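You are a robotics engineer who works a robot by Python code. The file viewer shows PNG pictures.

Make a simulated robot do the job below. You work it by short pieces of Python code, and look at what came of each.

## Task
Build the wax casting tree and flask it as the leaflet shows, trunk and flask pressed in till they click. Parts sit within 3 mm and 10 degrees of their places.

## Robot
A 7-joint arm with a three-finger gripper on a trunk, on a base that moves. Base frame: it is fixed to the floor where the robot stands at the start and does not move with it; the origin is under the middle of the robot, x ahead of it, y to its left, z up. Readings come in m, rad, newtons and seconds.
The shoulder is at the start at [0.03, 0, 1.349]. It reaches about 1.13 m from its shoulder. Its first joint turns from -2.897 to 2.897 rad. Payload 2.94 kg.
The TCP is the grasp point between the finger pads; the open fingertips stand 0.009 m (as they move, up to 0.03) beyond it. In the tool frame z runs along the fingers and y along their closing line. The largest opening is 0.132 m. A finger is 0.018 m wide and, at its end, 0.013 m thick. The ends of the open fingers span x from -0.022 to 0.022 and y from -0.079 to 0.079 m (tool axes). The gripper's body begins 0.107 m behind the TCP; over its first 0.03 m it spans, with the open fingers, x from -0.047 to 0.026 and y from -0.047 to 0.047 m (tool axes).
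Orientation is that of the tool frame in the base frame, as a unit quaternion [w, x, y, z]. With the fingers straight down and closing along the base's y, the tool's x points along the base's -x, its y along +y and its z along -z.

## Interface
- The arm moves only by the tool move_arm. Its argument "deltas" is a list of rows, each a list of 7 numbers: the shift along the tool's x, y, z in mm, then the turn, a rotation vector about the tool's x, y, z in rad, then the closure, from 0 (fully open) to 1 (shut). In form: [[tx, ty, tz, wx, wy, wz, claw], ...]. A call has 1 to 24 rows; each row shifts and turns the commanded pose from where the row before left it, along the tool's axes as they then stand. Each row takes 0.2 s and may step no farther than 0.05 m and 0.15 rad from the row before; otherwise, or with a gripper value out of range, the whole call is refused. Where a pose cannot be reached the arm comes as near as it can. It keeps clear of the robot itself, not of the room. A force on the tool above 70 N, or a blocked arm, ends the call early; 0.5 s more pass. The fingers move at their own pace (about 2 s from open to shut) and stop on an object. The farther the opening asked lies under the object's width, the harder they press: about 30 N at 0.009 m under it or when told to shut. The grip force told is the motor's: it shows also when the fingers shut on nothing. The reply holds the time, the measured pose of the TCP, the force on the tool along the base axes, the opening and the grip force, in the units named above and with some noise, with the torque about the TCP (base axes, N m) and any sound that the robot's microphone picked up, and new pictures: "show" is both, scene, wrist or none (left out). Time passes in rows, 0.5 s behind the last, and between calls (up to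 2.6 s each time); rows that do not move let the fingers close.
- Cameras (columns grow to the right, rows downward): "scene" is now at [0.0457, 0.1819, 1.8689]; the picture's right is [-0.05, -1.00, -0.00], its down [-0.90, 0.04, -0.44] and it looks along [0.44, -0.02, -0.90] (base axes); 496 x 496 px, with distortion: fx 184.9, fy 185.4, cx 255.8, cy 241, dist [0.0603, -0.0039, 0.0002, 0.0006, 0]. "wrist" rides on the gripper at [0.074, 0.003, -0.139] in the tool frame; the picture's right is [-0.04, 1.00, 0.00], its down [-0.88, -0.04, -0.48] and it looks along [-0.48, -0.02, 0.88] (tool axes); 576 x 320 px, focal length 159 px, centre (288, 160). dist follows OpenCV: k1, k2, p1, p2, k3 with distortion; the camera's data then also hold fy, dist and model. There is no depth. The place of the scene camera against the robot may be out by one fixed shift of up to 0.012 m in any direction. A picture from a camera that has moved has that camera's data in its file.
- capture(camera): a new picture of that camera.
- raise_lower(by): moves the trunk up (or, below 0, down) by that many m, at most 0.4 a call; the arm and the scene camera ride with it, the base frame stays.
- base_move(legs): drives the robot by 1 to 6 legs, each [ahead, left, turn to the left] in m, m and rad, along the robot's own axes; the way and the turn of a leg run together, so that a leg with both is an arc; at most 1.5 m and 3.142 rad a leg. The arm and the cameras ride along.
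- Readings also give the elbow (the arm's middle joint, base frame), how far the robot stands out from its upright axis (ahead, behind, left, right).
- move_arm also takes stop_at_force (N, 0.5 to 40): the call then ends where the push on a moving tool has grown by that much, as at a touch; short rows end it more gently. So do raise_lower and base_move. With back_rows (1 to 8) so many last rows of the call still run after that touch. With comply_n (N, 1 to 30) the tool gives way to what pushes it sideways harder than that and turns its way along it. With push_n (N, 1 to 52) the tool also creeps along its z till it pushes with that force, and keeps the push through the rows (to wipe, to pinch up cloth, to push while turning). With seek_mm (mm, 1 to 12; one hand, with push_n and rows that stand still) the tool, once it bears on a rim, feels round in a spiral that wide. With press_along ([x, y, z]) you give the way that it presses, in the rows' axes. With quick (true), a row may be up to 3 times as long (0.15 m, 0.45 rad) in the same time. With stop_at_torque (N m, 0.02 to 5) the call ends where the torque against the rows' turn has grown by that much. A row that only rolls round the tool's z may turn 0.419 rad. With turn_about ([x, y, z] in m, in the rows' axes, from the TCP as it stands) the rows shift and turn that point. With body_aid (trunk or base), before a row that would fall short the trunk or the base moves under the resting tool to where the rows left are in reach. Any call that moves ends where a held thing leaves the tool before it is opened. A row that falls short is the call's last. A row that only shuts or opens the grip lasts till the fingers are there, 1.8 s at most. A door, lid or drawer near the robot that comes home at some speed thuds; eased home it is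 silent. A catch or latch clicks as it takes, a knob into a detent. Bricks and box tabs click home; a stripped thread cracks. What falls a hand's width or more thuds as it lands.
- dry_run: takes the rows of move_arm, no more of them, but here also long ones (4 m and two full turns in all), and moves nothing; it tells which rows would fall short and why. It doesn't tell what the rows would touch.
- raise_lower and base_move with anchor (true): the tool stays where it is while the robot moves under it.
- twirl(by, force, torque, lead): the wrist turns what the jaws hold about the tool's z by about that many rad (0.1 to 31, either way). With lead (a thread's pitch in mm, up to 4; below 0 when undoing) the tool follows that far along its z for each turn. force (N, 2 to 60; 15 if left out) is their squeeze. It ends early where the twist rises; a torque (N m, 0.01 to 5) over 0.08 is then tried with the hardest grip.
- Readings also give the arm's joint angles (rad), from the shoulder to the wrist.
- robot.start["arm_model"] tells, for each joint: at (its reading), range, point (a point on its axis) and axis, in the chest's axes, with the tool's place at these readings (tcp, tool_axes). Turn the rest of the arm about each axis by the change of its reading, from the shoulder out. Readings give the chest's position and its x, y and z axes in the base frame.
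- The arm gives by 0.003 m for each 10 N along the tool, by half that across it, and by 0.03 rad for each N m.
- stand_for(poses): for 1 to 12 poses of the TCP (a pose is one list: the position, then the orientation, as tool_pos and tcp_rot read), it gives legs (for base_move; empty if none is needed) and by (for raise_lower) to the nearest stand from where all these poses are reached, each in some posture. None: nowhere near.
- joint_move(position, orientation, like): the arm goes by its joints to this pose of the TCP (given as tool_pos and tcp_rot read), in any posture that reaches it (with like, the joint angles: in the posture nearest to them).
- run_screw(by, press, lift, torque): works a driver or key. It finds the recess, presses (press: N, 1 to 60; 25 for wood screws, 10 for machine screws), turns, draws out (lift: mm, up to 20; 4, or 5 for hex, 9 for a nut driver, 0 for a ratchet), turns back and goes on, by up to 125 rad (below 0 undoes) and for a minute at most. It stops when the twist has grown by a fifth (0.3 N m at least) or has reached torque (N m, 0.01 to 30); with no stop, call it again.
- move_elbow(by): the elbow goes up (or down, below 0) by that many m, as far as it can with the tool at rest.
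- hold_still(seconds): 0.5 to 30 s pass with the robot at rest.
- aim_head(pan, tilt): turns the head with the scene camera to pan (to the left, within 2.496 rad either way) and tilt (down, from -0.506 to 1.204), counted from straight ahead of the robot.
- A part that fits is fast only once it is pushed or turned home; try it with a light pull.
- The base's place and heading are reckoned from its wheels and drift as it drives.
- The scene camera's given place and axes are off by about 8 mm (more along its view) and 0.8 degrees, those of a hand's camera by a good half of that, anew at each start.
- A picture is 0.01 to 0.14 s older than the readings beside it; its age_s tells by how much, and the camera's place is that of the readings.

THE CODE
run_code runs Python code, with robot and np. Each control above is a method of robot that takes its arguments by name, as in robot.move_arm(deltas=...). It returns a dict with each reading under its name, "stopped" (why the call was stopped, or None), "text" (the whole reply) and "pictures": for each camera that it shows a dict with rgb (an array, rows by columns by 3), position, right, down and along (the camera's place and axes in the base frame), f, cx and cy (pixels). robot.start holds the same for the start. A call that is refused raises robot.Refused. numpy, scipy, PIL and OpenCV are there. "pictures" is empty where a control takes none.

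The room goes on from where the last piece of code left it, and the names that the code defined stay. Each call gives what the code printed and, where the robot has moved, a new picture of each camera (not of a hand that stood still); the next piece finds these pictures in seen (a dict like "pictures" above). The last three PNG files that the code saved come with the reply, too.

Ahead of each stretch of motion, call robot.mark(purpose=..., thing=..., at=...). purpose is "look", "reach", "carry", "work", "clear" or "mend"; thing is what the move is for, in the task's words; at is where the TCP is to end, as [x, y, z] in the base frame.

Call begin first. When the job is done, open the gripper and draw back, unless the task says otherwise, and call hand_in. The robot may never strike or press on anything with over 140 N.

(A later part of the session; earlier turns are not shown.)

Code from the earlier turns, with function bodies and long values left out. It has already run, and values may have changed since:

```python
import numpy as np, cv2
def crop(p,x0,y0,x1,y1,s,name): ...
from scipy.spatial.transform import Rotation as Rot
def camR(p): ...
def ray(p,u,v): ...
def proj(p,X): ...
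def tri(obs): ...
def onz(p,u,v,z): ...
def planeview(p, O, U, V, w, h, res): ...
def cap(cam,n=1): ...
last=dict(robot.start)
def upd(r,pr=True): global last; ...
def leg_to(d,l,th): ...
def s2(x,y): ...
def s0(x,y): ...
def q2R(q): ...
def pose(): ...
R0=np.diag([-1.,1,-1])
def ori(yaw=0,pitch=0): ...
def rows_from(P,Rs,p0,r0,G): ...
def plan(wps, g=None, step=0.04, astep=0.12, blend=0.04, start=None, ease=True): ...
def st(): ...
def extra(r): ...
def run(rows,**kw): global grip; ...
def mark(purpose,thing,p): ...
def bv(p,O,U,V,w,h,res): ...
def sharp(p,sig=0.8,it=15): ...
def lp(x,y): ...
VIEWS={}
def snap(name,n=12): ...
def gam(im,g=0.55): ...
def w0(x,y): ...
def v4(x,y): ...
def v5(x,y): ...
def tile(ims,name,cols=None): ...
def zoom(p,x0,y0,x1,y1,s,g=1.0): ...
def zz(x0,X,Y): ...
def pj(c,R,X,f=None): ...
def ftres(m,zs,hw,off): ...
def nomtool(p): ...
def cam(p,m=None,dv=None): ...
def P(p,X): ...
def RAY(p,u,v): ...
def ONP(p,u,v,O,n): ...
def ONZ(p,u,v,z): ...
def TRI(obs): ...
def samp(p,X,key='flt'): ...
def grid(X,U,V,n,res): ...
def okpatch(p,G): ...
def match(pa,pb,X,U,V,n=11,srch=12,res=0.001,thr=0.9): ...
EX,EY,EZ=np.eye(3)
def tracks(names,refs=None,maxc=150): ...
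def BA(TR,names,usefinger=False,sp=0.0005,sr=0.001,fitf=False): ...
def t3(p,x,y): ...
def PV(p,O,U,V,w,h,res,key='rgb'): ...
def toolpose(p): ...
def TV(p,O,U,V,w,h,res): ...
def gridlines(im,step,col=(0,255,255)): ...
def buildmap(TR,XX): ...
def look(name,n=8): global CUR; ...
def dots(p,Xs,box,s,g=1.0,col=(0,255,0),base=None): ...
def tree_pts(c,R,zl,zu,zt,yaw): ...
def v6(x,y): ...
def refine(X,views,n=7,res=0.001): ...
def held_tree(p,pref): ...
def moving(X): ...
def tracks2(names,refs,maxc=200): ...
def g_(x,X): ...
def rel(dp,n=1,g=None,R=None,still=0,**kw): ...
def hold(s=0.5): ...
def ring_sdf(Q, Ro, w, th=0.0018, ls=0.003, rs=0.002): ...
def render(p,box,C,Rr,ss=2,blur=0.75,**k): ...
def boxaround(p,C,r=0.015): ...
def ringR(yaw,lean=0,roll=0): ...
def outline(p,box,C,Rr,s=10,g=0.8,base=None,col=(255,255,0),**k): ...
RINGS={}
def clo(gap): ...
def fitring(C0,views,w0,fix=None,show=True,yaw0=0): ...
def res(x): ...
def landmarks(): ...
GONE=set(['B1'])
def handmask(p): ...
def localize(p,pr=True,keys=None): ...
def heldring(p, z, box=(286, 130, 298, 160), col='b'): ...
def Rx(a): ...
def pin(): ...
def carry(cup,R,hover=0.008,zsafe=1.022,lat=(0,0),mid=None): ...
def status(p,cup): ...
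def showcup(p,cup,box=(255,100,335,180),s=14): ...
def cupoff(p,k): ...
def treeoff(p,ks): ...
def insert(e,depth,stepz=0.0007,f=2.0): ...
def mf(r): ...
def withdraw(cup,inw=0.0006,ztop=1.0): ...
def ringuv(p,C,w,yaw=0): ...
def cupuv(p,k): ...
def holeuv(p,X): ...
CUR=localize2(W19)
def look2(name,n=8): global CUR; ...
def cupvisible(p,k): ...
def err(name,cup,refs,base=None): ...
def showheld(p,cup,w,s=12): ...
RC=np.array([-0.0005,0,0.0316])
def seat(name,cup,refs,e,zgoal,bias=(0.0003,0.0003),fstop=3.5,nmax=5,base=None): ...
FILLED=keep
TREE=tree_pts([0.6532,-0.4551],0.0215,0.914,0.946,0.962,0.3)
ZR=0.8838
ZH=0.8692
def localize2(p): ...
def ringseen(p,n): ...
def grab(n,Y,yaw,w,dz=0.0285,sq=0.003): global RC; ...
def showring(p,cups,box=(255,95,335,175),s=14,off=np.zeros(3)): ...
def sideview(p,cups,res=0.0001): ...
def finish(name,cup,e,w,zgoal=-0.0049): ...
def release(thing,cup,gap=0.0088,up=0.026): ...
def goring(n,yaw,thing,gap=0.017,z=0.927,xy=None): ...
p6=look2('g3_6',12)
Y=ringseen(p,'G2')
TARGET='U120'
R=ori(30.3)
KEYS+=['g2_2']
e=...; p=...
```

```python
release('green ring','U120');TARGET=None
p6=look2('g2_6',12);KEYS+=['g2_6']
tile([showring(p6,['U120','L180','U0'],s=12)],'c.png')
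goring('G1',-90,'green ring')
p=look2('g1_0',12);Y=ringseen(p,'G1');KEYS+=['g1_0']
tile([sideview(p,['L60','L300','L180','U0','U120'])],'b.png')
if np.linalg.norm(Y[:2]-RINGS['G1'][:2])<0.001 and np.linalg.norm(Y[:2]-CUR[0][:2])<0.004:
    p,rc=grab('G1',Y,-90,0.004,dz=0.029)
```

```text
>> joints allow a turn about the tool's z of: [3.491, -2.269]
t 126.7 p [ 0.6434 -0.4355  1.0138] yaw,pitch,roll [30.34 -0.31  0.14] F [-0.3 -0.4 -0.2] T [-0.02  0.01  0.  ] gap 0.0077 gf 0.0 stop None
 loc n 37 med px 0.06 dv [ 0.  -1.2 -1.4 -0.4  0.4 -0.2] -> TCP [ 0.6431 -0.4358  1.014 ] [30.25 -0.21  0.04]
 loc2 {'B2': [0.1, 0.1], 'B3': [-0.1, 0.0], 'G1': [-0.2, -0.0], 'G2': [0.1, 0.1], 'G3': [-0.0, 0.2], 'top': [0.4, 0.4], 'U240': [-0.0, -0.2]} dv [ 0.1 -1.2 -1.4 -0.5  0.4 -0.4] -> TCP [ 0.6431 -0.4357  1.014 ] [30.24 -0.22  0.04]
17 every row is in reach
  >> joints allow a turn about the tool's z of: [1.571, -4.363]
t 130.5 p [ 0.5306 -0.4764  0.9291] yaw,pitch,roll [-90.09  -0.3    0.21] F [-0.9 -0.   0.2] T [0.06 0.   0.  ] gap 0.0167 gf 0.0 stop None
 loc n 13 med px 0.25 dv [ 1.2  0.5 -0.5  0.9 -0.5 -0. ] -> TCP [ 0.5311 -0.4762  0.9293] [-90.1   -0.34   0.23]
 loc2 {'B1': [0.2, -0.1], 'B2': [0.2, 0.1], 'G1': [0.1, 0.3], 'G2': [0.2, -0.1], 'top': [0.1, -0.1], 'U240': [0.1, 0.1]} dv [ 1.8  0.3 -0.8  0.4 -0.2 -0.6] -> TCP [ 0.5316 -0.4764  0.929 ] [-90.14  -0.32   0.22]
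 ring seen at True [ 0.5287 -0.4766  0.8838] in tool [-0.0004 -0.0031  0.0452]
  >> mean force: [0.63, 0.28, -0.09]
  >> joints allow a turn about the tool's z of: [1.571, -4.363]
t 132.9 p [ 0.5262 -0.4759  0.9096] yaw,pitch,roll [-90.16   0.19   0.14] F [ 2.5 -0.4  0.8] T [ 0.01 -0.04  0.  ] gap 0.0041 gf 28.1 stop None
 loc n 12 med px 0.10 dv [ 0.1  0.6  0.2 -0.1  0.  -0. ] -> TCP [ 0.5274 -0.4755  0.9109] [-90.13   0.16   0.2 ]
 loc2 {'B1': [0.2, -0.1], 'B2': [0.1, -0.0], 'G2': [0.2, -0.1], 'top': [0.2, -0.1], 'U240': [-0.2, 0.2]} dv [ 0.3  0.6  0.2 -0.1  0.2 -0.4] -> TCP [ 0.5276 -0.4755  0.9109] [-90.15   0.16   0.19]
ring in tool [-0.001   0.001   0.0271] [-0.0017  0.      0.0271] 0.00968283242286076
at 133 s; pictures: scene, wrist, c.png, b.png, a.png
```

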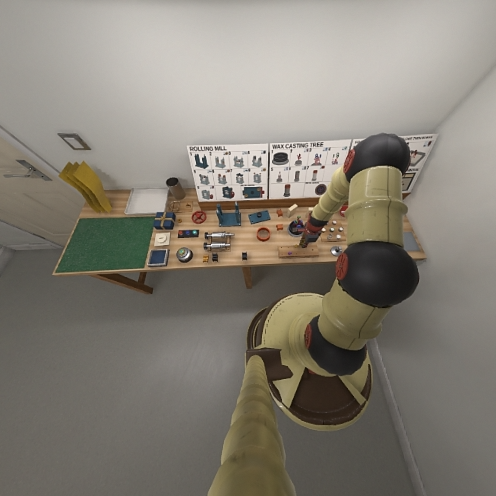

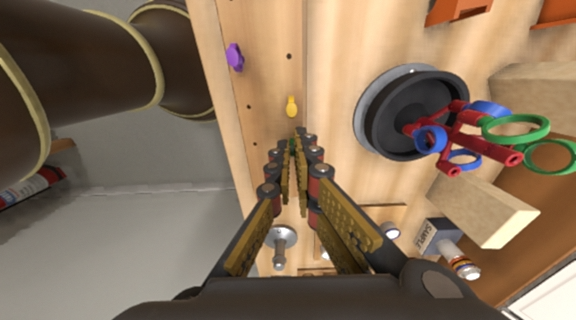

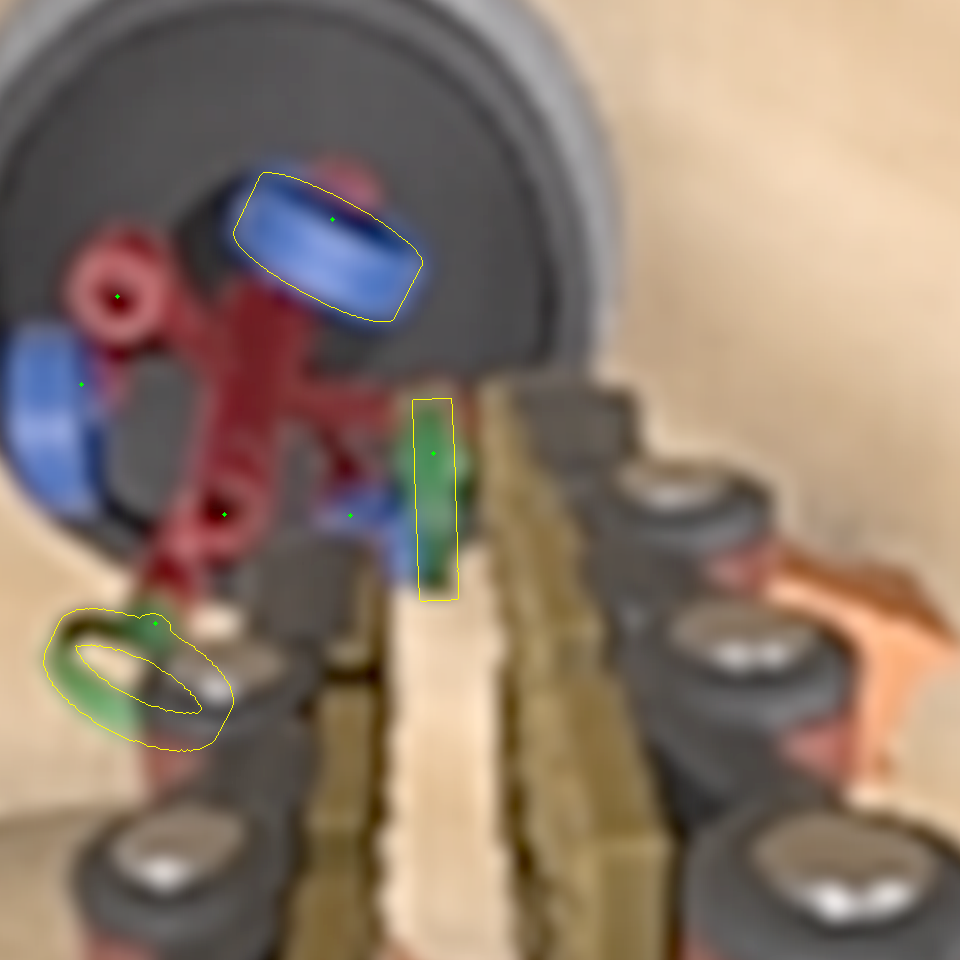

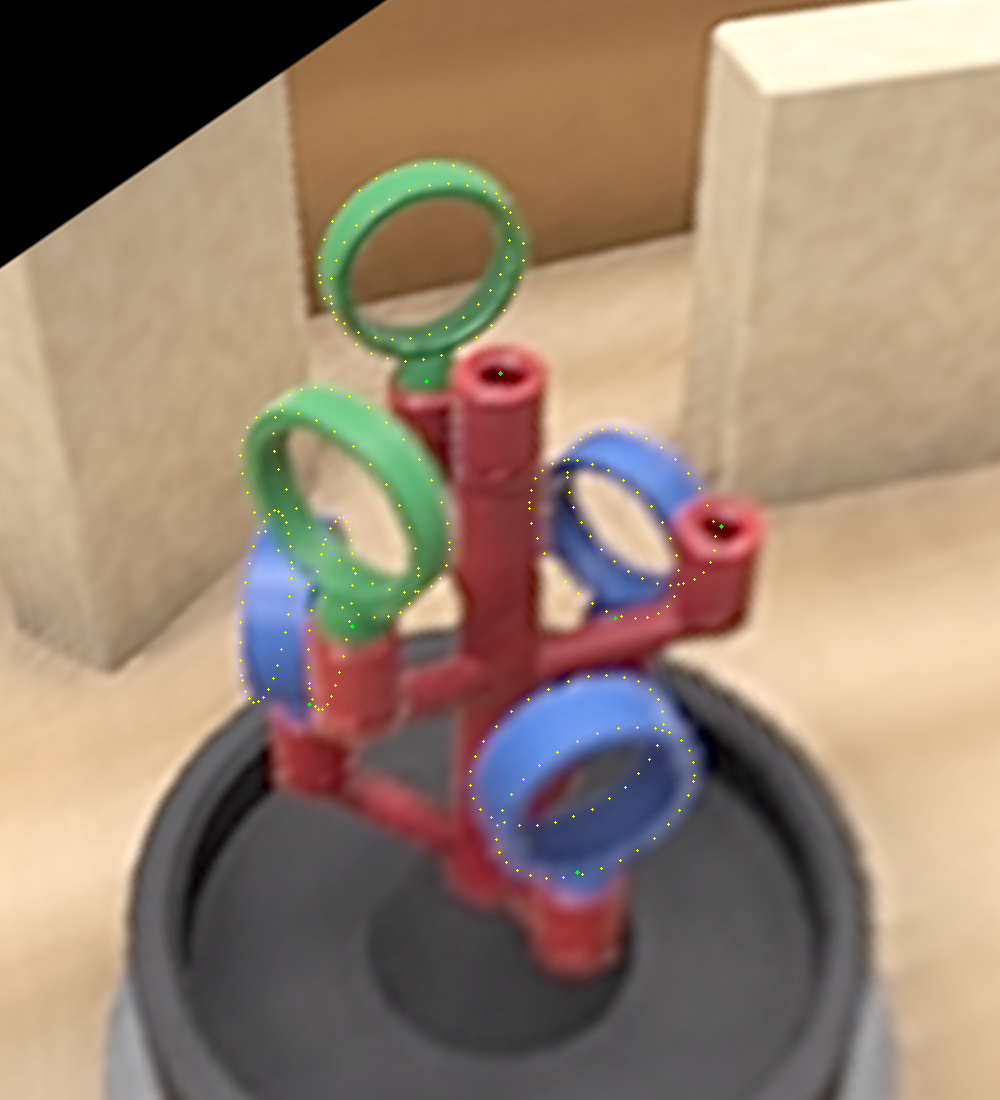

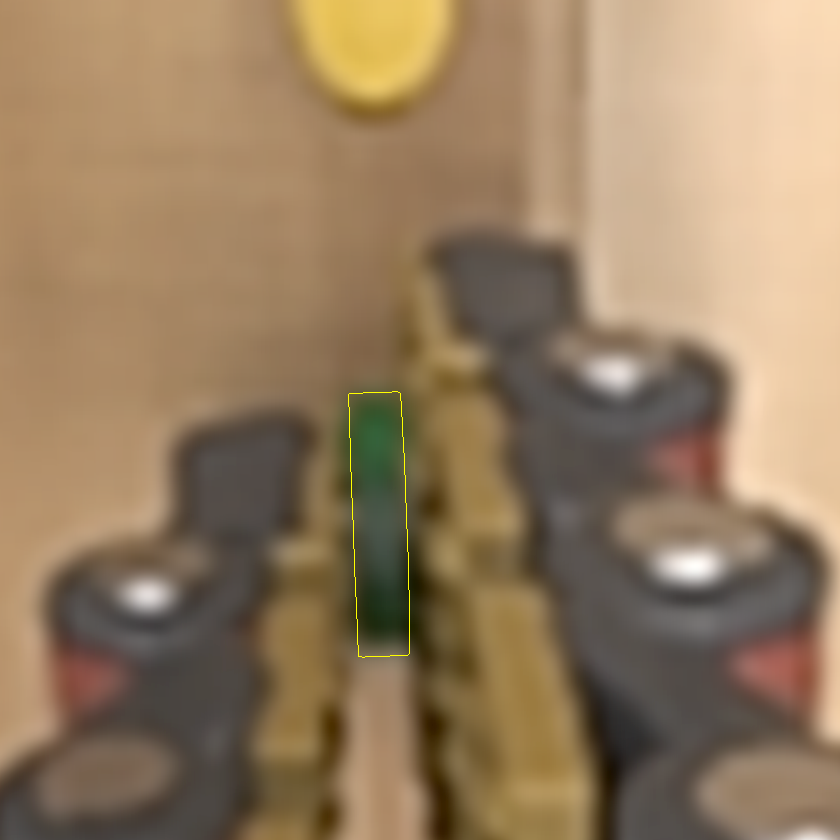

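```python
RC[0]=-0.0013;TARGET='U240';R=ori(-29.7)
mark('carry','green ring',TREE[TARGET]+[0,0,-0.0045]-R@pin())
carry(TARGET,R,hover=0.0065,zsafe=1.02,lat=(0.0006,0))
p,e=err('g1_2',TARGET,[]);KEYS+=['g1_2']
tile([showheld(p,TARGET,0.004)],'b.png')
if np.linalg.norm(e[:2])<0.004 and last['finger_gap']>0.003 and not last['stopped']:
    p,e,f_=finish('g1_4',TARGET,e,0.004)
```

```text
15 every row is in reach
  >> joints allow a turn about the tool's z of: [2.618, -3.316]
t 136.3 p [ 0.6424 -0.4738  0.9983] yaw,pitch,roll [-29.53  -0.09  -0.24] F [ 0.7 -1.1  0.3] T [ 0.01 -0.    0.01] gap 0.0041 gf 28.8 stop None
 loc n 92 med px 0.06 dv [-0.6 -0.2 -0.3 -0.1  0.3 -0.6] -> TCP [ 0.6432 -0.4741  0.9982] [-29.45  -0.17  -0.32]
 loc2 {'B1': [0.3, -0.0], 'G1': [0.1, -0.0], 'TH': [0.3, 0.2]} dv [-0.6 -0.1 -0.3 -0.1  0.2 -0.7] -> TCP [ 0.6432 -0.4741  0.9982] [-29.45  -0.17  -0.32]
 pin - cup (mm) [ 1.52 -1.1   5.62] knuckle clearance 43.8
 => error mm [ 1.52 -1.1   5.62]
  >> joints allow a turn about the tool's z of: [2.618, -3.316]
t 137.2 p [ 0.6411 -0.4727  0.9958] yaw,pitch,roll [-29.53  -0.08  -0.35] F [-1.7  0.  -0.1] T [-0.03 -0.01 -0.02] gap 0.0041 gf 28.7 stop None
 loc n 92 med px 0.05 dv [ 0.2 -0.4  1.  -0.1  0.1  1.3] -> TCP [ 0.6409 -0.4724  0.9962] [-29.48  -0.21  -0.35]
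 loc2 {'B1': [0.4, 0.0], 'B2': [0.2, 0.1], 'G1': [0.1, -0.1], 'TH': [0.2, 0.1]} dv [ 0.2 -0.4  1.  -0.2  0.1  1.2] -> TCP [ 0.641  -0.4723  0.9962] [-29.49  -0.21  -0.35]
 pin - cup (mm) [-0.75  0.64  3.61] knuckle clearance 42.0
 => error mm [-0.75  0.64  3.61]
  >> mean force: [2.44, 0.41, 0.79]
  >> joints allow a turn about the tool's z of: [2.618, -3.316]
t 140.1 p [ 0.6419 -0.4732  0.9894] yaw,pitch,roll [-29.41   0.02  -0.23] F [ 3.  -0.9  0.8] T [-0.   -0.14  0.01] gap 0.0041 gf 28.3 stop None
 mean F bench [ 2.45 -0.36  0.79] tool [-2.3   0.89 -0.8 ]
 loc n 91 med px 0.05 dv [-0.6  0.9  0.4  0.  -0.8 -0. ] -> TCP [ 0.641  -0.4733  0.9892] [-29.48   0.04  -0.24]
 loc2 {'B1': [0.3, -0.0], 'G1': [0.1, -0.1], 'TH': [0.2, 0.1]} dv [-0.6  0.9  0.4 -0.1 -0.8 -0.1] -> TCP [ 0.6411 -0.4732  0.9892] [-29.49   0.05  -0.24]
 pin - cup (mm) [-0.43 -0.28 -3.33] knuckle clearance 37.3
 => error mm [-0.43 -0.28 -3.33]
  >> mean force: [0.95, 0.15, 0.44]
  >> joints allow a turn about the tool's z of: [2.618, -3.316]
t 141.3 p [ 0.6422 -0.4726  0.9874] yaw,pitch,roll [-29.41  -0.08  -0.35] F [ 0.8 -0.5 -0.4] T [-0.03 -0.03  0.02] gap 0.0041 gf 28.6 stop None
 mean F bench [ 0.95 -0.15  0.44] tool [-0.9   0.34 -0.44]
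 loc n 89 med px 0.06 dv [ 0.2 -0.9  1.  -0.3  0.4  0.9] -> TCP [ 0.6414 -0.4729  0.9871] [-29.49  -0.13  -0.34]
 loc2 {'B1': [0.3, -0.0], 'G1': [0.1, -0.1], 'TH': [0.2, 0.1]} dv [ 0.2 -0.9  1.  -0.4  0.3  0.8] -> TCP [ 0.6414 -0.4729  0.9871] [-29.49  -0.13  -0.34]
 pin - cup (mm) [-0.28  0.09 -5.45] knuckle clearance 35.5
 => error mm [-0.28  0.09 -5.45]
at 141 s; pictures: scene, wrist, b.png, a.png
```

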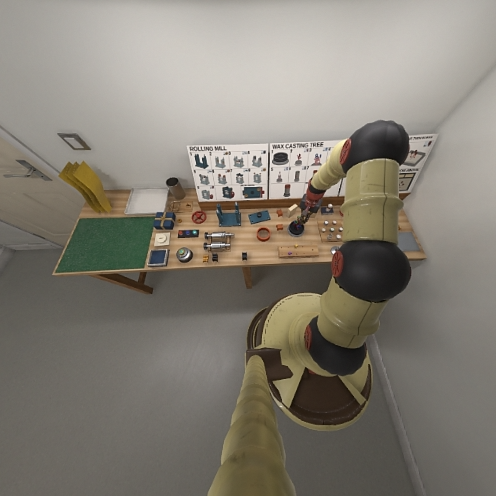

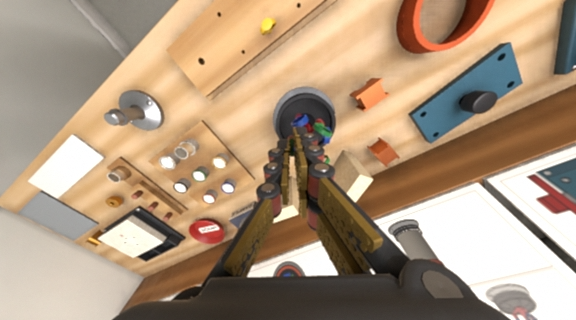

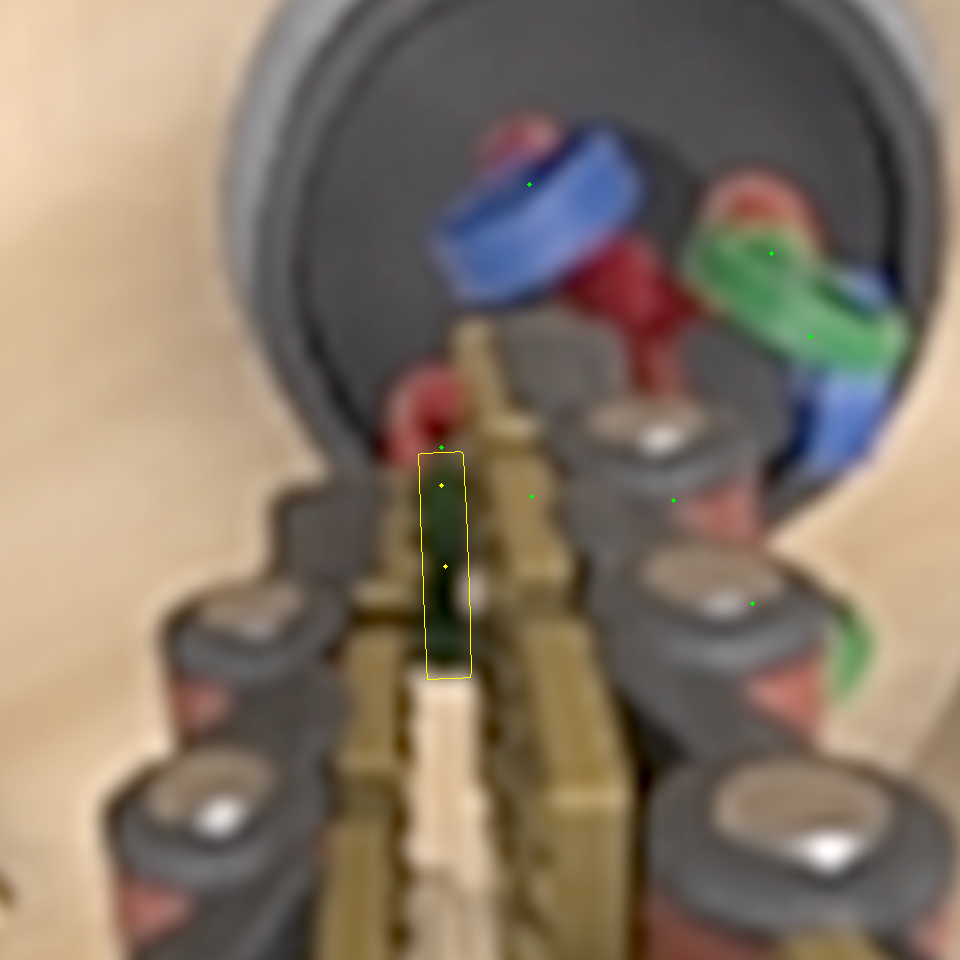

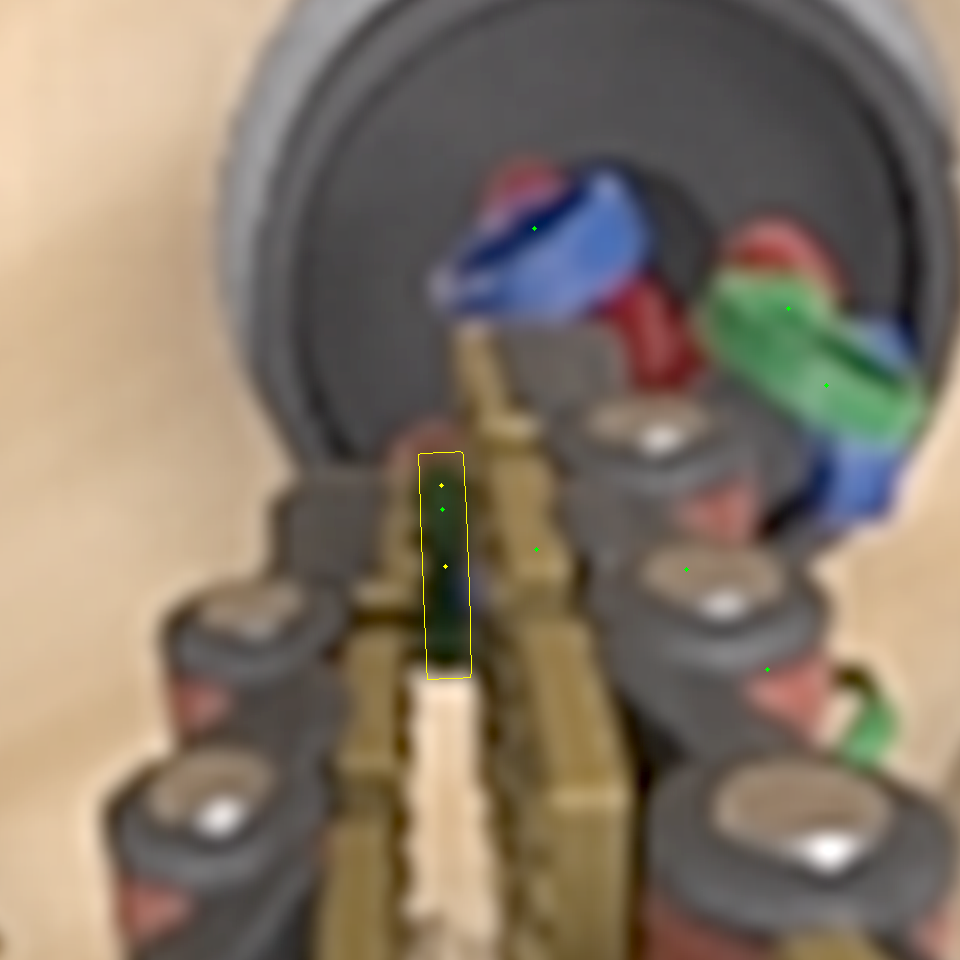

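```python
release('green ring','U240');TARGET=None
p6=look2('g1_6',12);KEYS+=['g1_6']
tile([showring(p6,['U120','L180','U240'],s=12)],'c.png')
PC=np.array([0.4843,-0.3935,ZR])
ims=[gridlines(gam(PV(sharp(VIEWS[n],.7,4),PC+[0,0.02,0.025],-EY,-EZ,0.04,0.045,0.0001),.8),50) for n in ('b2_2','b2_4','g3_4','b3_4')]
ims+=[gridlines(gam(PV(sharp(VIEWS[n],.7,4),PC+[0.02,0.02,0.013],-EY,-EX,0.04,0.04,0.0001),.8),50) for n in ('b3_0','b1_0','g3_0','b2_0')]
tile(ims,'a.png',4)
```

```text
>> joints allow a turn about the tool's z of: [2.618, -3.316]
t 143.0 p [ 0.6417 -0.4715  1.0128] yaw,pitch,roll [-29.41  -0.08  -0.35] F [-0.1  0.1 -0.5] T [0.01 0.04 0.04] gap 0.0079 gf 0.0 stop None
 loc n 91 med px 0.05 dv [ 0.1 -1.  -1.6  0.2  0.5 -0.9] -> TCP [ 0.6413 -0.4732  1.0121] [-29.48  -0.18  -0.37]
 loc2 {'B1': [0.3, 0.0], 'B2': [0.2, 0.1], 'G1': [0.2, -0.1], 'TH': [0.3, 0.1]} dv [ 0.2 -0.9 -1.6  0.   0.5 -1.1] -> TCP [ 0.6413 -0.4731  1.0121] [-29.48  -0.18  -0.38]
at 143 s; pictures: scene, wrist, c.png, a.png
```

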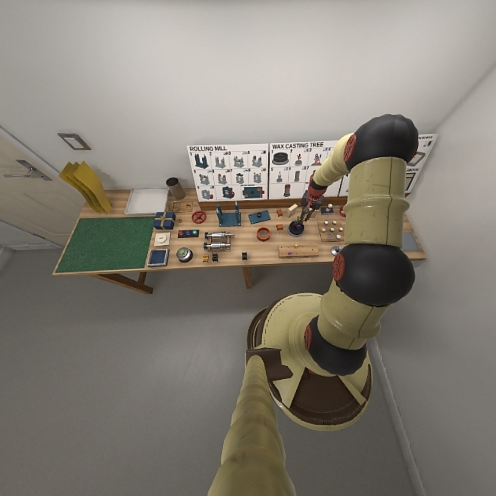

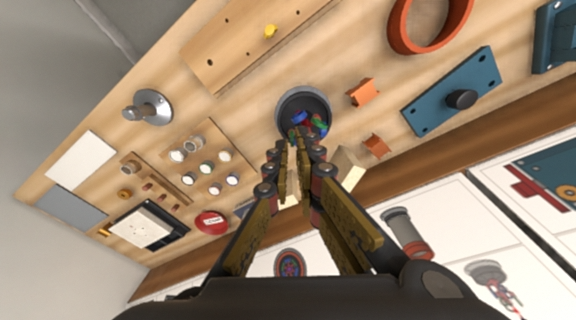

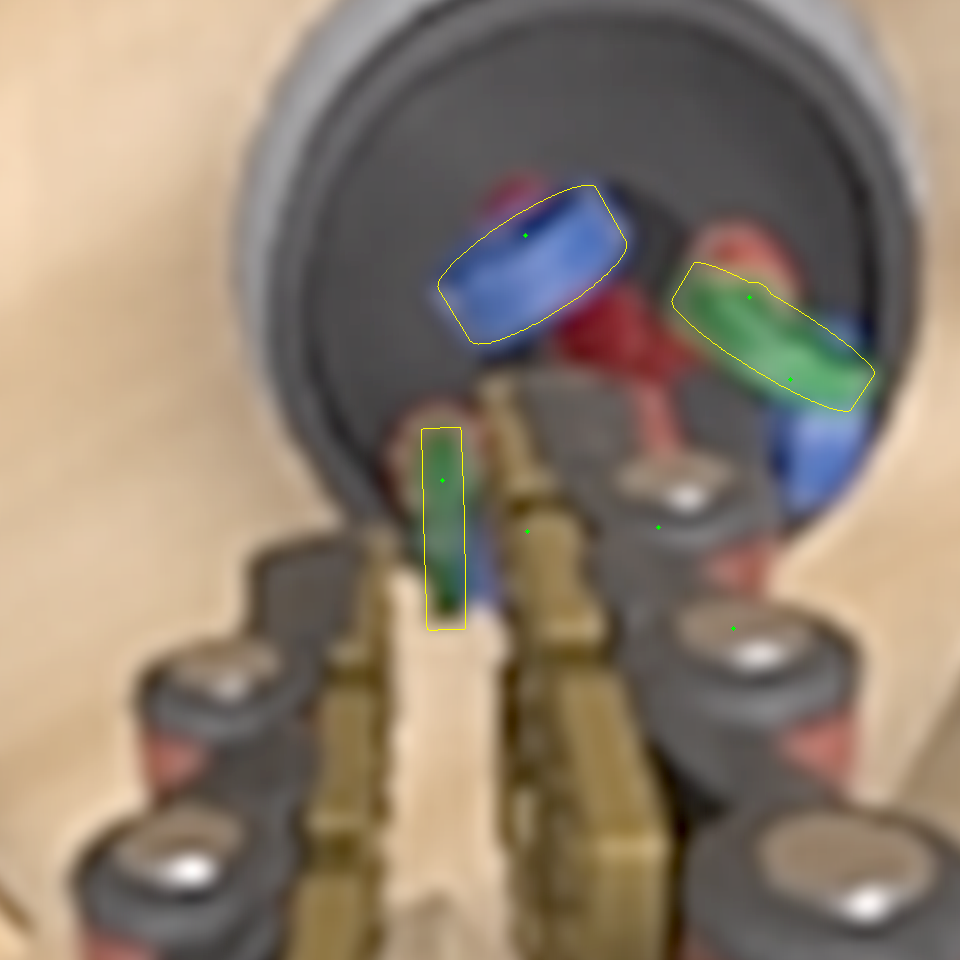

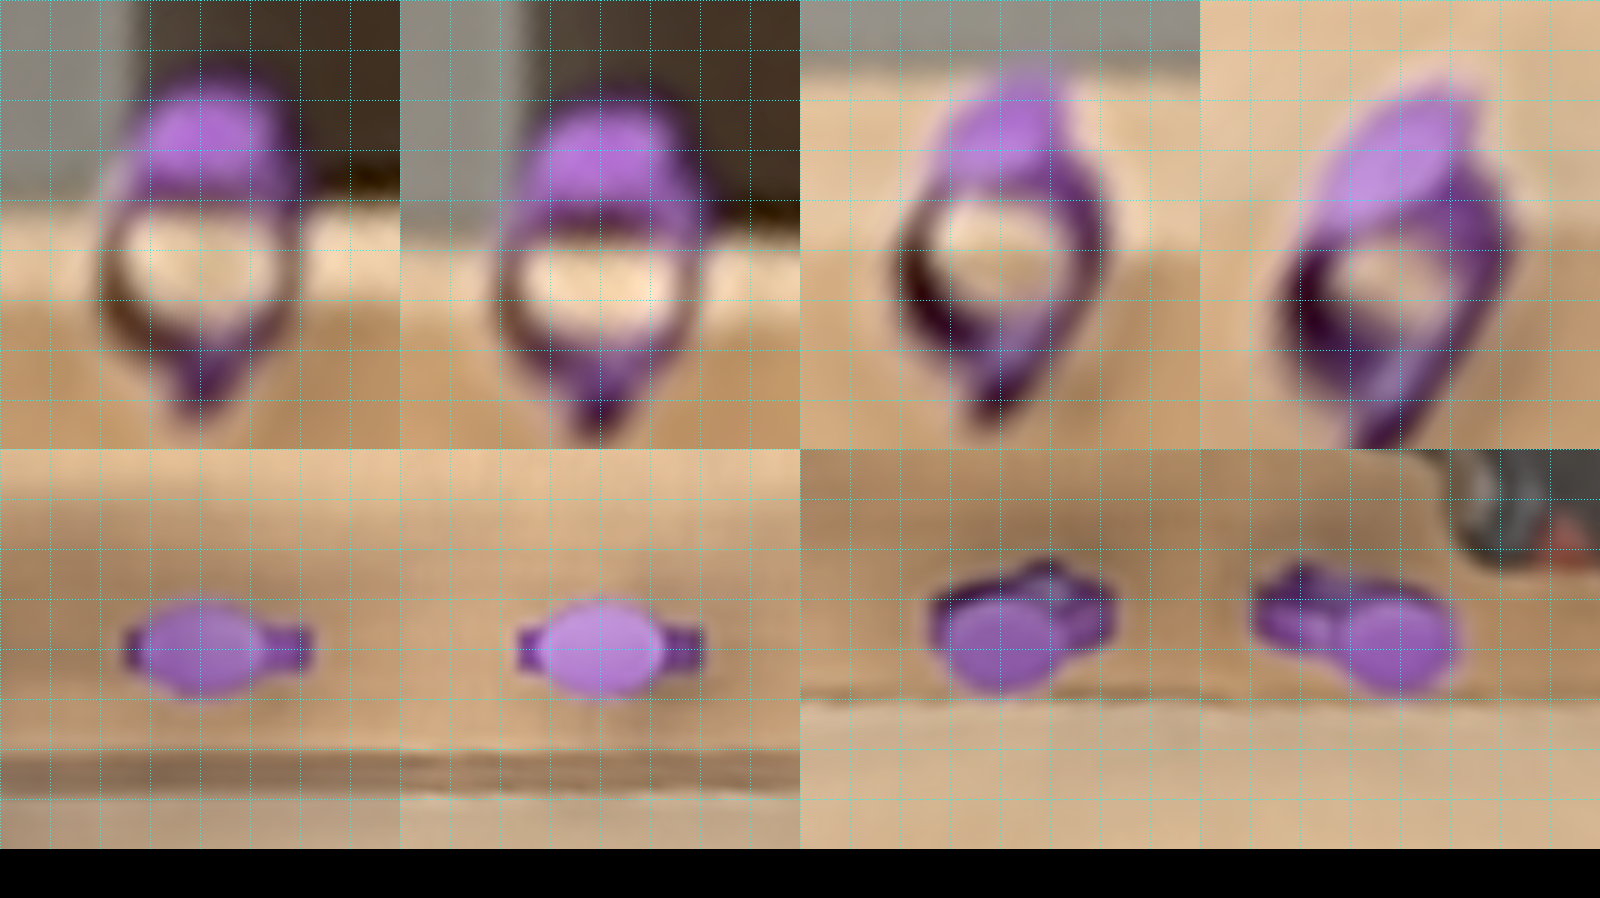

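```python
PC=np.array([0.4844,-0.3936,ZR])
goring(None,-90,'purple ring',gap=0.02,z=0.93,xy=PC[:2]-[0.00065,0])
p=look2('p_0',12);KEYS+=['p_0']
def purple(p,z=0.8965):
    a=samp(p,grid(np.r_[PC[:2],z],EX,EY,120,0.0001));ch=np.clip((a[...,2]-a[...,1])/(a.sum(2)+100),0,0.08).astype(np.float32)
    ax=np.arange(-80,81)*0.0001;K=((ax[None]/0.005)**2+(ax[:,None]/0.00675)**2<1).astype(np.float32)
    sc=cv2.matchTemplate(ch,K,cv2.TM_CCORR);j,i=np.unravel_index(sc.argmax(),sc.shape)
    Y=np.r_[PC[:2]+np.array([i-40,j-40])*0.0001,z];t,Rt=toolpose(p);print(' head',Y,'tool',Rt.T@(Y-t));return Y
Y=purple(p)
tile([sideview(p,['L60','L300','L180','U0','U120','U240'])],'b.png')
if np.linalg.norm(Y[:2]-PC[:2])<0.001:
    rows,end=plan([(np.r_[PC[:2]-[0.00065,0],ZR+0.0305],ori(-90))],g=clo(0.018),start=CUR,step=0.006);run(rows)
    p=look2('p_1',12);Y=purple(p)
tile([zoom(sharp(p,.7,3),265,110,325,170,14,.8)],'a.png')
```

```text
10 every row is in reach
  >> joints allow a turn about the tool's z of: [1.396, -4.538]
t 145.5 p [ 0.4867 -0.3922  0.9304] yaw,pitch,roll [-90.    -0.32   0.05] F [-0.5 -0.  -0.1] T [-0.03  0.01  0.01] gap 0.0198 gf 0.1 stop None
 loc n 15 med px 0.17 dv [ 1.5  0.4  1.6 -1.1 -0.2  0.6] -> TCP [ 0.4876 -0.3929  0.9297] [-89.98  -0.43  -0.05]
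 loc2 {'B1': [-0.1, -0.1], 'B3': [-0.1, -0.0], 'G2': [-0.2, -0.1], 'G3': [0.0, -0.2], 'TH': [-0.3, 0.1]} dv [ 1.2  0.6  1.7 -1.2 -0.3  0.3] -> TCP [ 0.4873 -0.3928  0.9298] [-90.    -0.43  -0.04]
 head [ 0.4846 -0.3918  0.8965] tool [ 0.0007 -0.0027  0.0333]
at 145 s; pictures: scene, wrist, b.png, a.png
```

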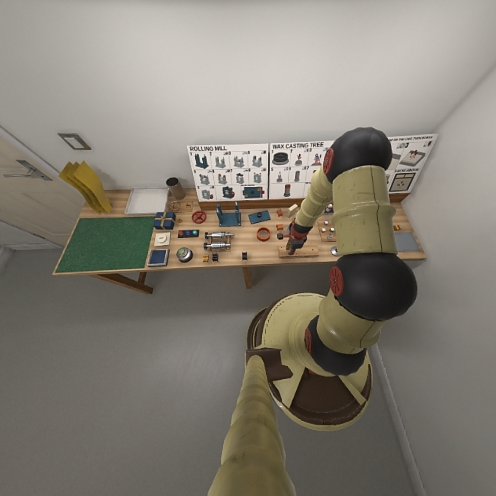

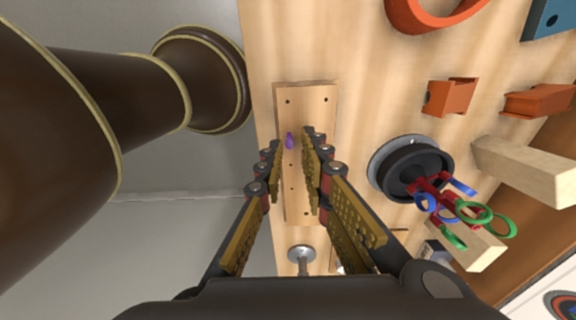

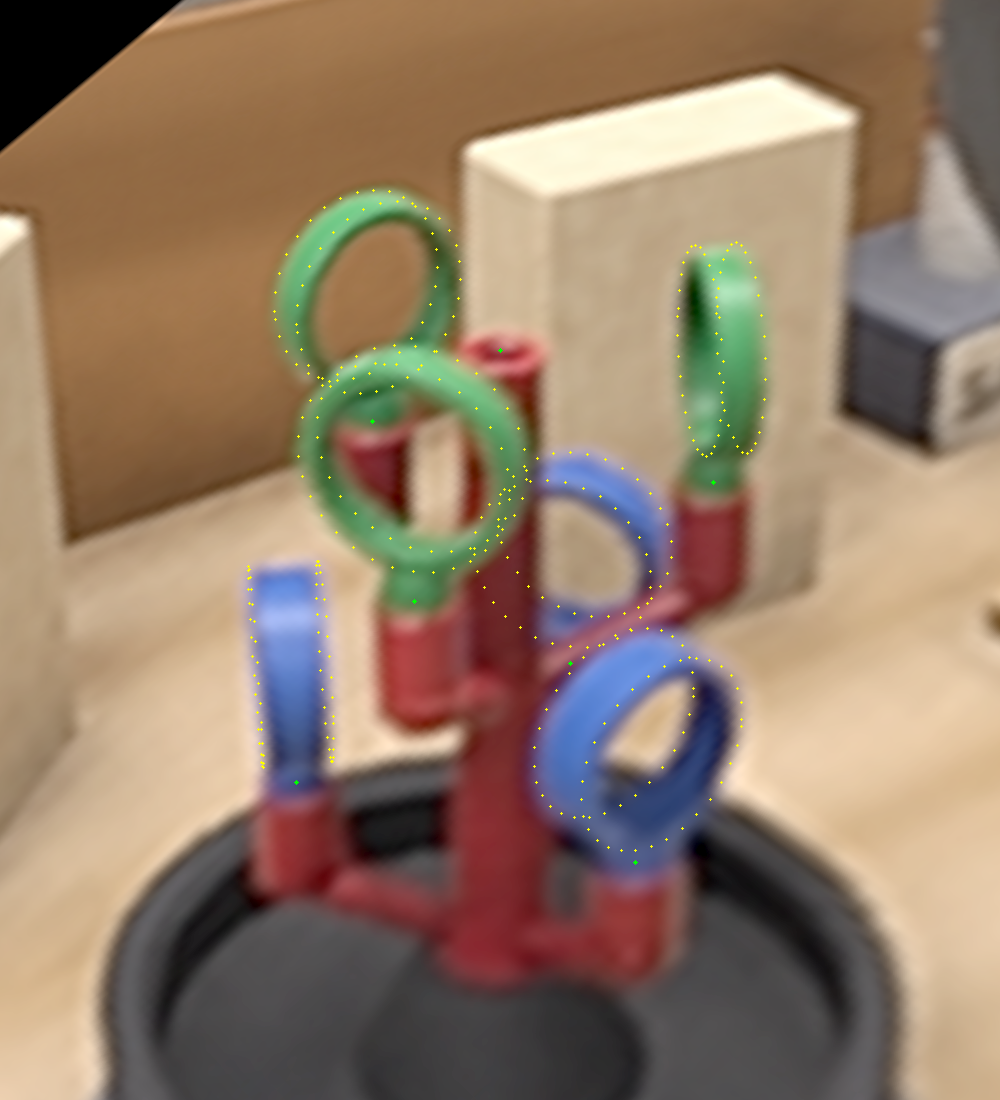

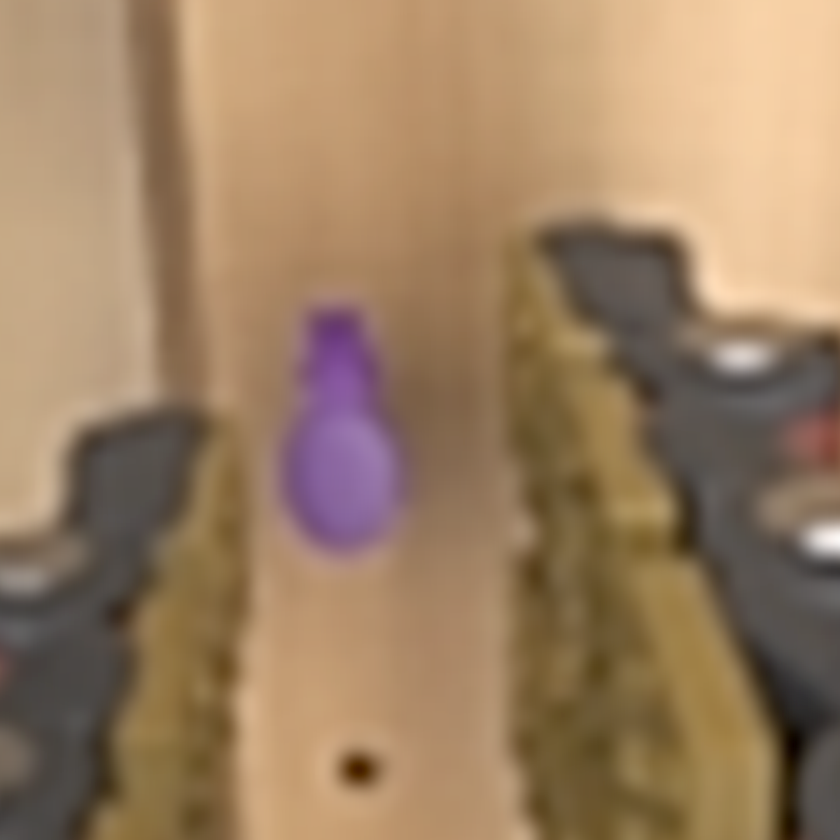

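```python
print(ONZ(p,265+344/14-.5,110+480/14-.5,0.8965))
rows,end=plan([(np.r_[PC[:2]-[0.00065,0],CUR[0][2]-0.004],ori(-90)),(np.r_[PC[:2]-[0.00065,0],ZR+0.0305],ori(-90))],g=clo(0.02),start=CUR,step=0.006,blend=0.002);run(rows)
p=look2('p_1',12);t,Rt=CUR;print(Rt.T@(PC-t))
tile([dots(p,[np.r_[PC[:2],0.8965],PC],(265,110,325,170),14,.8)],'a.png')
```

```text
[ 0.4846 -0.393   0.8965]
  >> joints allow a turn about the tool's z of: [1.396, -6.283]
t 146.6 p [ 0.4812 -0.3927  0.915 ] yaw,pitch,roll [-89.84   0.2   -0.28] F [-0.4 -0.4 -0.4] T [ 0.04 -0.03 -0.01] gap 0.0198 gf 0.0 stop None
 loc n 16 med px 0.09 dv [ 1.3 -0.1 -0.7  0.1  0.1  0.1] -> TCP [ 0.4817 -0.3935  0.915 ] [-89.96   0.13  -0.06]
 loc2 {'B1': [-0.1, -0.0], 'B3': [-0.0, -0.0], 'G2': [-0.2, 0.0], 'G3': [0.1, -0.2], 'TH': [-0.3, 0.1]} dv [ 1.1  0.  -0.6  0.1  0.1 -0.1] -> TCP [ 0.4815 -0.3934  0.9151] [-89.97   0.13  -0.06]
[-0.0001  0.0029  0.0313]
at 147 s; pictures: scene, wrist, a.png
```

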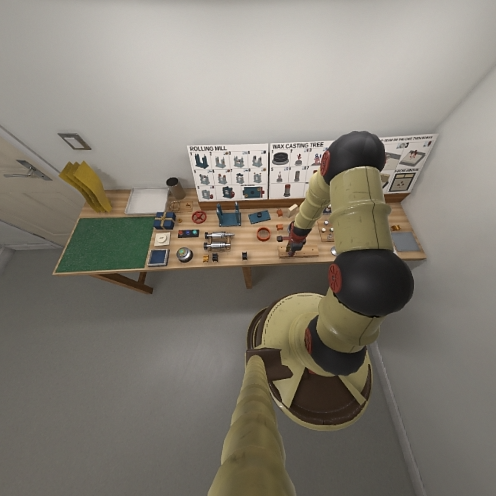

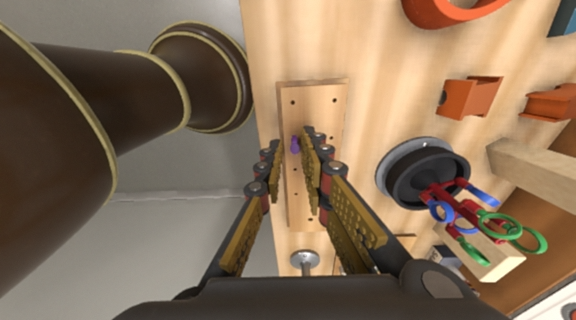

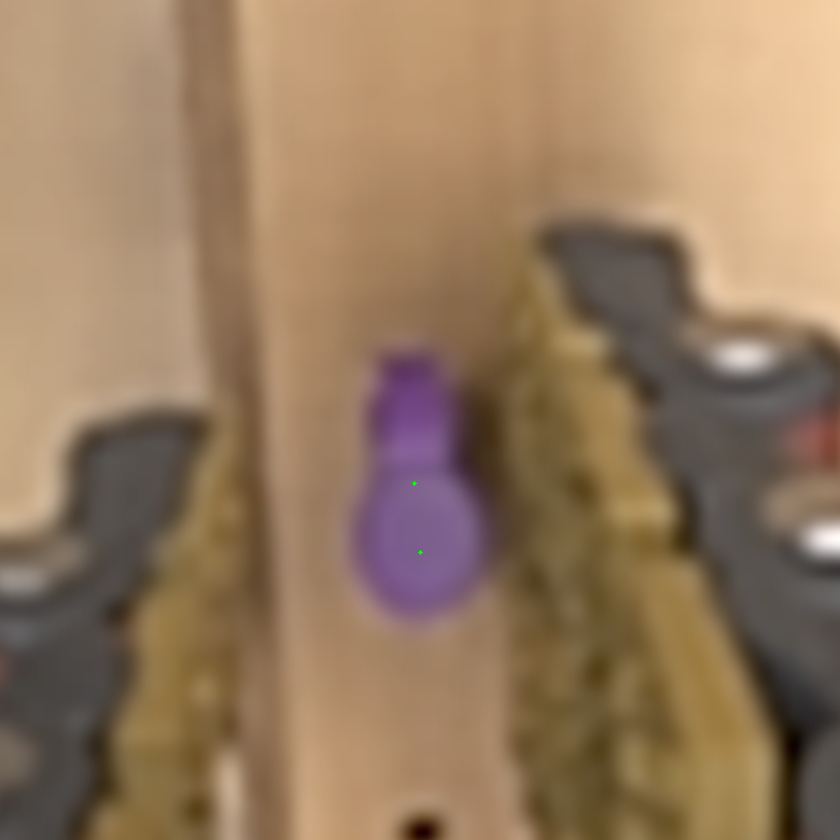

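```python
t,Rt=CUR
rows=rows_from([t+[0.002,0.0003,-0.0005]],[Rt],t,Rt,[clo(0.016)])+[[0,0,0,0,0,0,clo(0.016)]]+[[0,0,0,0,0,0,clo(0.005)]]*2
r=run(rows);mf(r);GONE.add('P')
pg=look2('p_2',12);t,Rt=CUR;print(Rt.T@(PC-t),Rt.T@(np.r_[PC[:2],ZH]-t))
tile([dots(pg,[np.r_[PC[:2],0.8965],PC],(275,125,310,160),28,.7)],'a.png')
```

```text
>> mean force: [0.25, -0.05, 0.01]
  >> joints allow a turn about the tool's z of: [1.396, -6.283]
t 147.8 p [ 0.4834 -0.3943  0.9146] yaw,pitch,roll [-90.     0.37   0.27] F [0.4 0.2 0.3] T [ 0.03  0.   -0.01] gap 0.0088 gf 10.7 stop None
 mean F bench [ 0.22 -0.12  0.01] tool [-0.12  0.22 -0.01]
 loc n 19 med px 0.13 dv [ 0.9  0.5 -0.5 -1.   0.6  1.1] -> TCP [ 0.4839 -0.3942  0.9154] [-89.98   0.18   0.23]
 loc2 {'B1': [-0.1, -0.1], 'B2': [0.1, -0.1], 'B3': [0.0, -0.0], 'G2': [-0.2, 0.0], 'G3': [-0.0, -0.2]} dv [ 0.8  0.6 -0.5 -1.2  0.5  0.9] -> TCP [ 0.4838 -0.3941  0.9154] [-90.     0.19   0.24]
[0.0006 0.0005 0.0316] [0.0007 0.0004 0.0462]
at 148 s; pictures: scene, wrist, a.png
```

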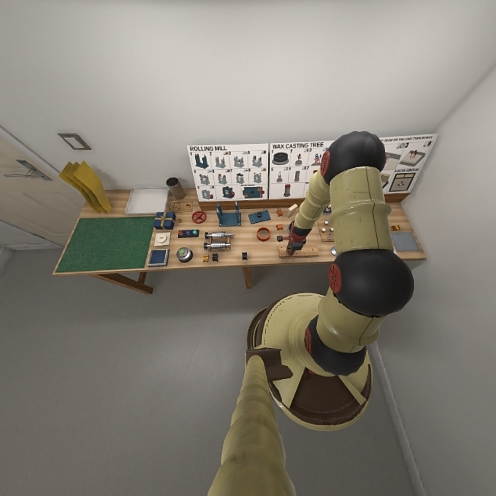

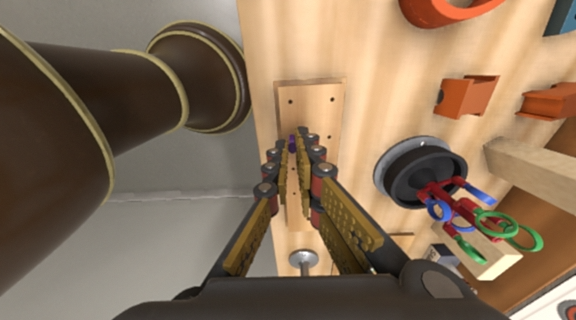

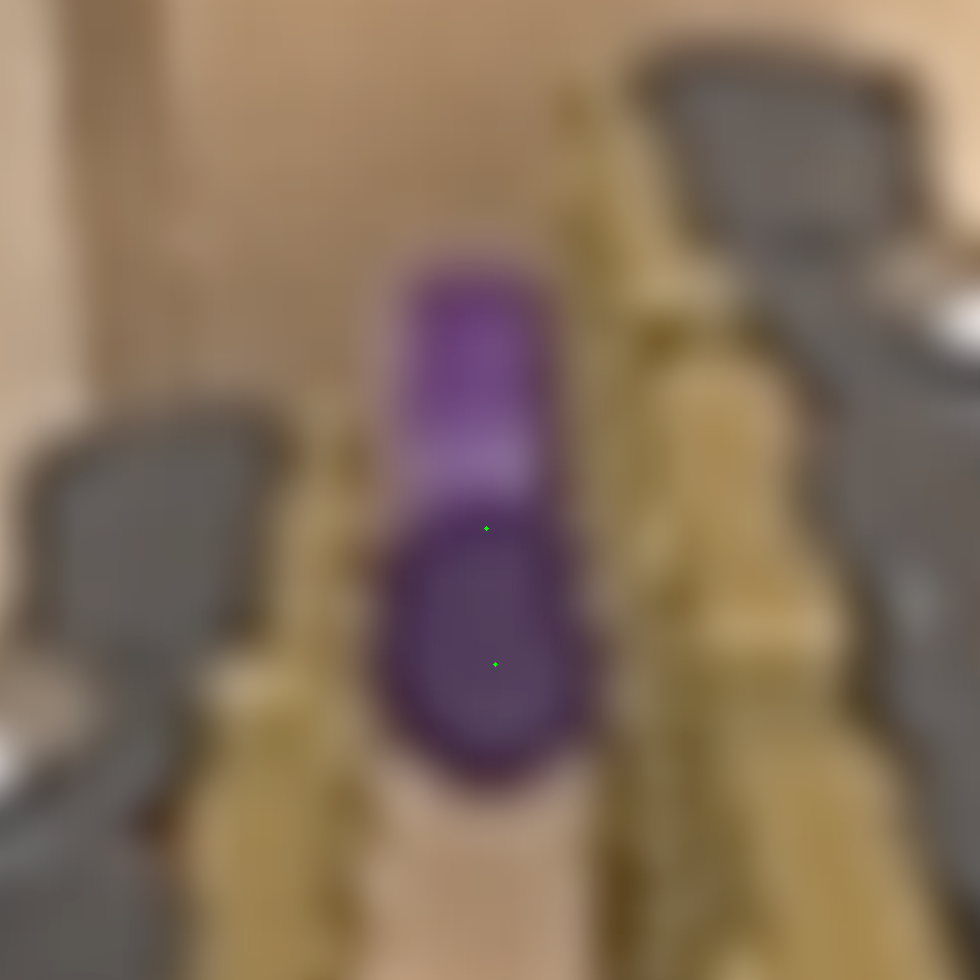

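```python
RC=np.array([0.0007,0.0004,0.0316]);TARGET='top';R=ori(-89.7)
mark('carry','purple ring',TREE[TARGET]+[0,0,-0.005]-R@pin())
carry(TARGET,R,hover=0.0068,zsafe=1.04)
p,e=err('p_3',TARGET,[]);KEYS+=['p_3']
tile([showheld(p,TARGET,0.005)],'b.png')
tile([zoom(sharp(w,.7,3),280,125,305,160,28,.7) for w in (pg,p)],'a.png')
```

```text
14 every row is in reach
  >> joints allow a turn about the tool's z of: [1.571, -4.363]
t 151.0 p [ 0.6526 -0.4564  1.0212] yaw,pitch,roll [-90.     0.16  -0.03] F [ 0.5 -0.5 -0.5] T [-0.01  0.01 -0.01] gap 0.0088 gf 10.9 stop None
 loc n 18 med px 0.15 dv [ 0.5  0.2 -0.9 -0.5  0.4 -0.4] -> TCP [ 0.6515 -0.4568  1.0207] [-90.     0.15  -0.07]
 loc2 {'B1': [0.0, -0.0], 'B2': [0.1, -0.0], 'B3': [0.2, 0.1], 'G1': [0.0, 0.0], 'G2': [-0.1, -0.1], 'G3': [0.1, -0.1], 'TH': [-0.1, 0.1]} dv [ 0.7  0.4 -1.1 -1.1  0.3 -0.9] -> TCP [ 0.6517 -0.4567  1.0205] [-90.03   0.18  -0.07]
 pin - cup (mm) [-1.17 -1.05  7.4 ] knuckle clearance 57.0
 => error mm [-1.17 -1.05  7.4 ]
at 151 s; pictures: scene, wrist, b.png, a.png
```

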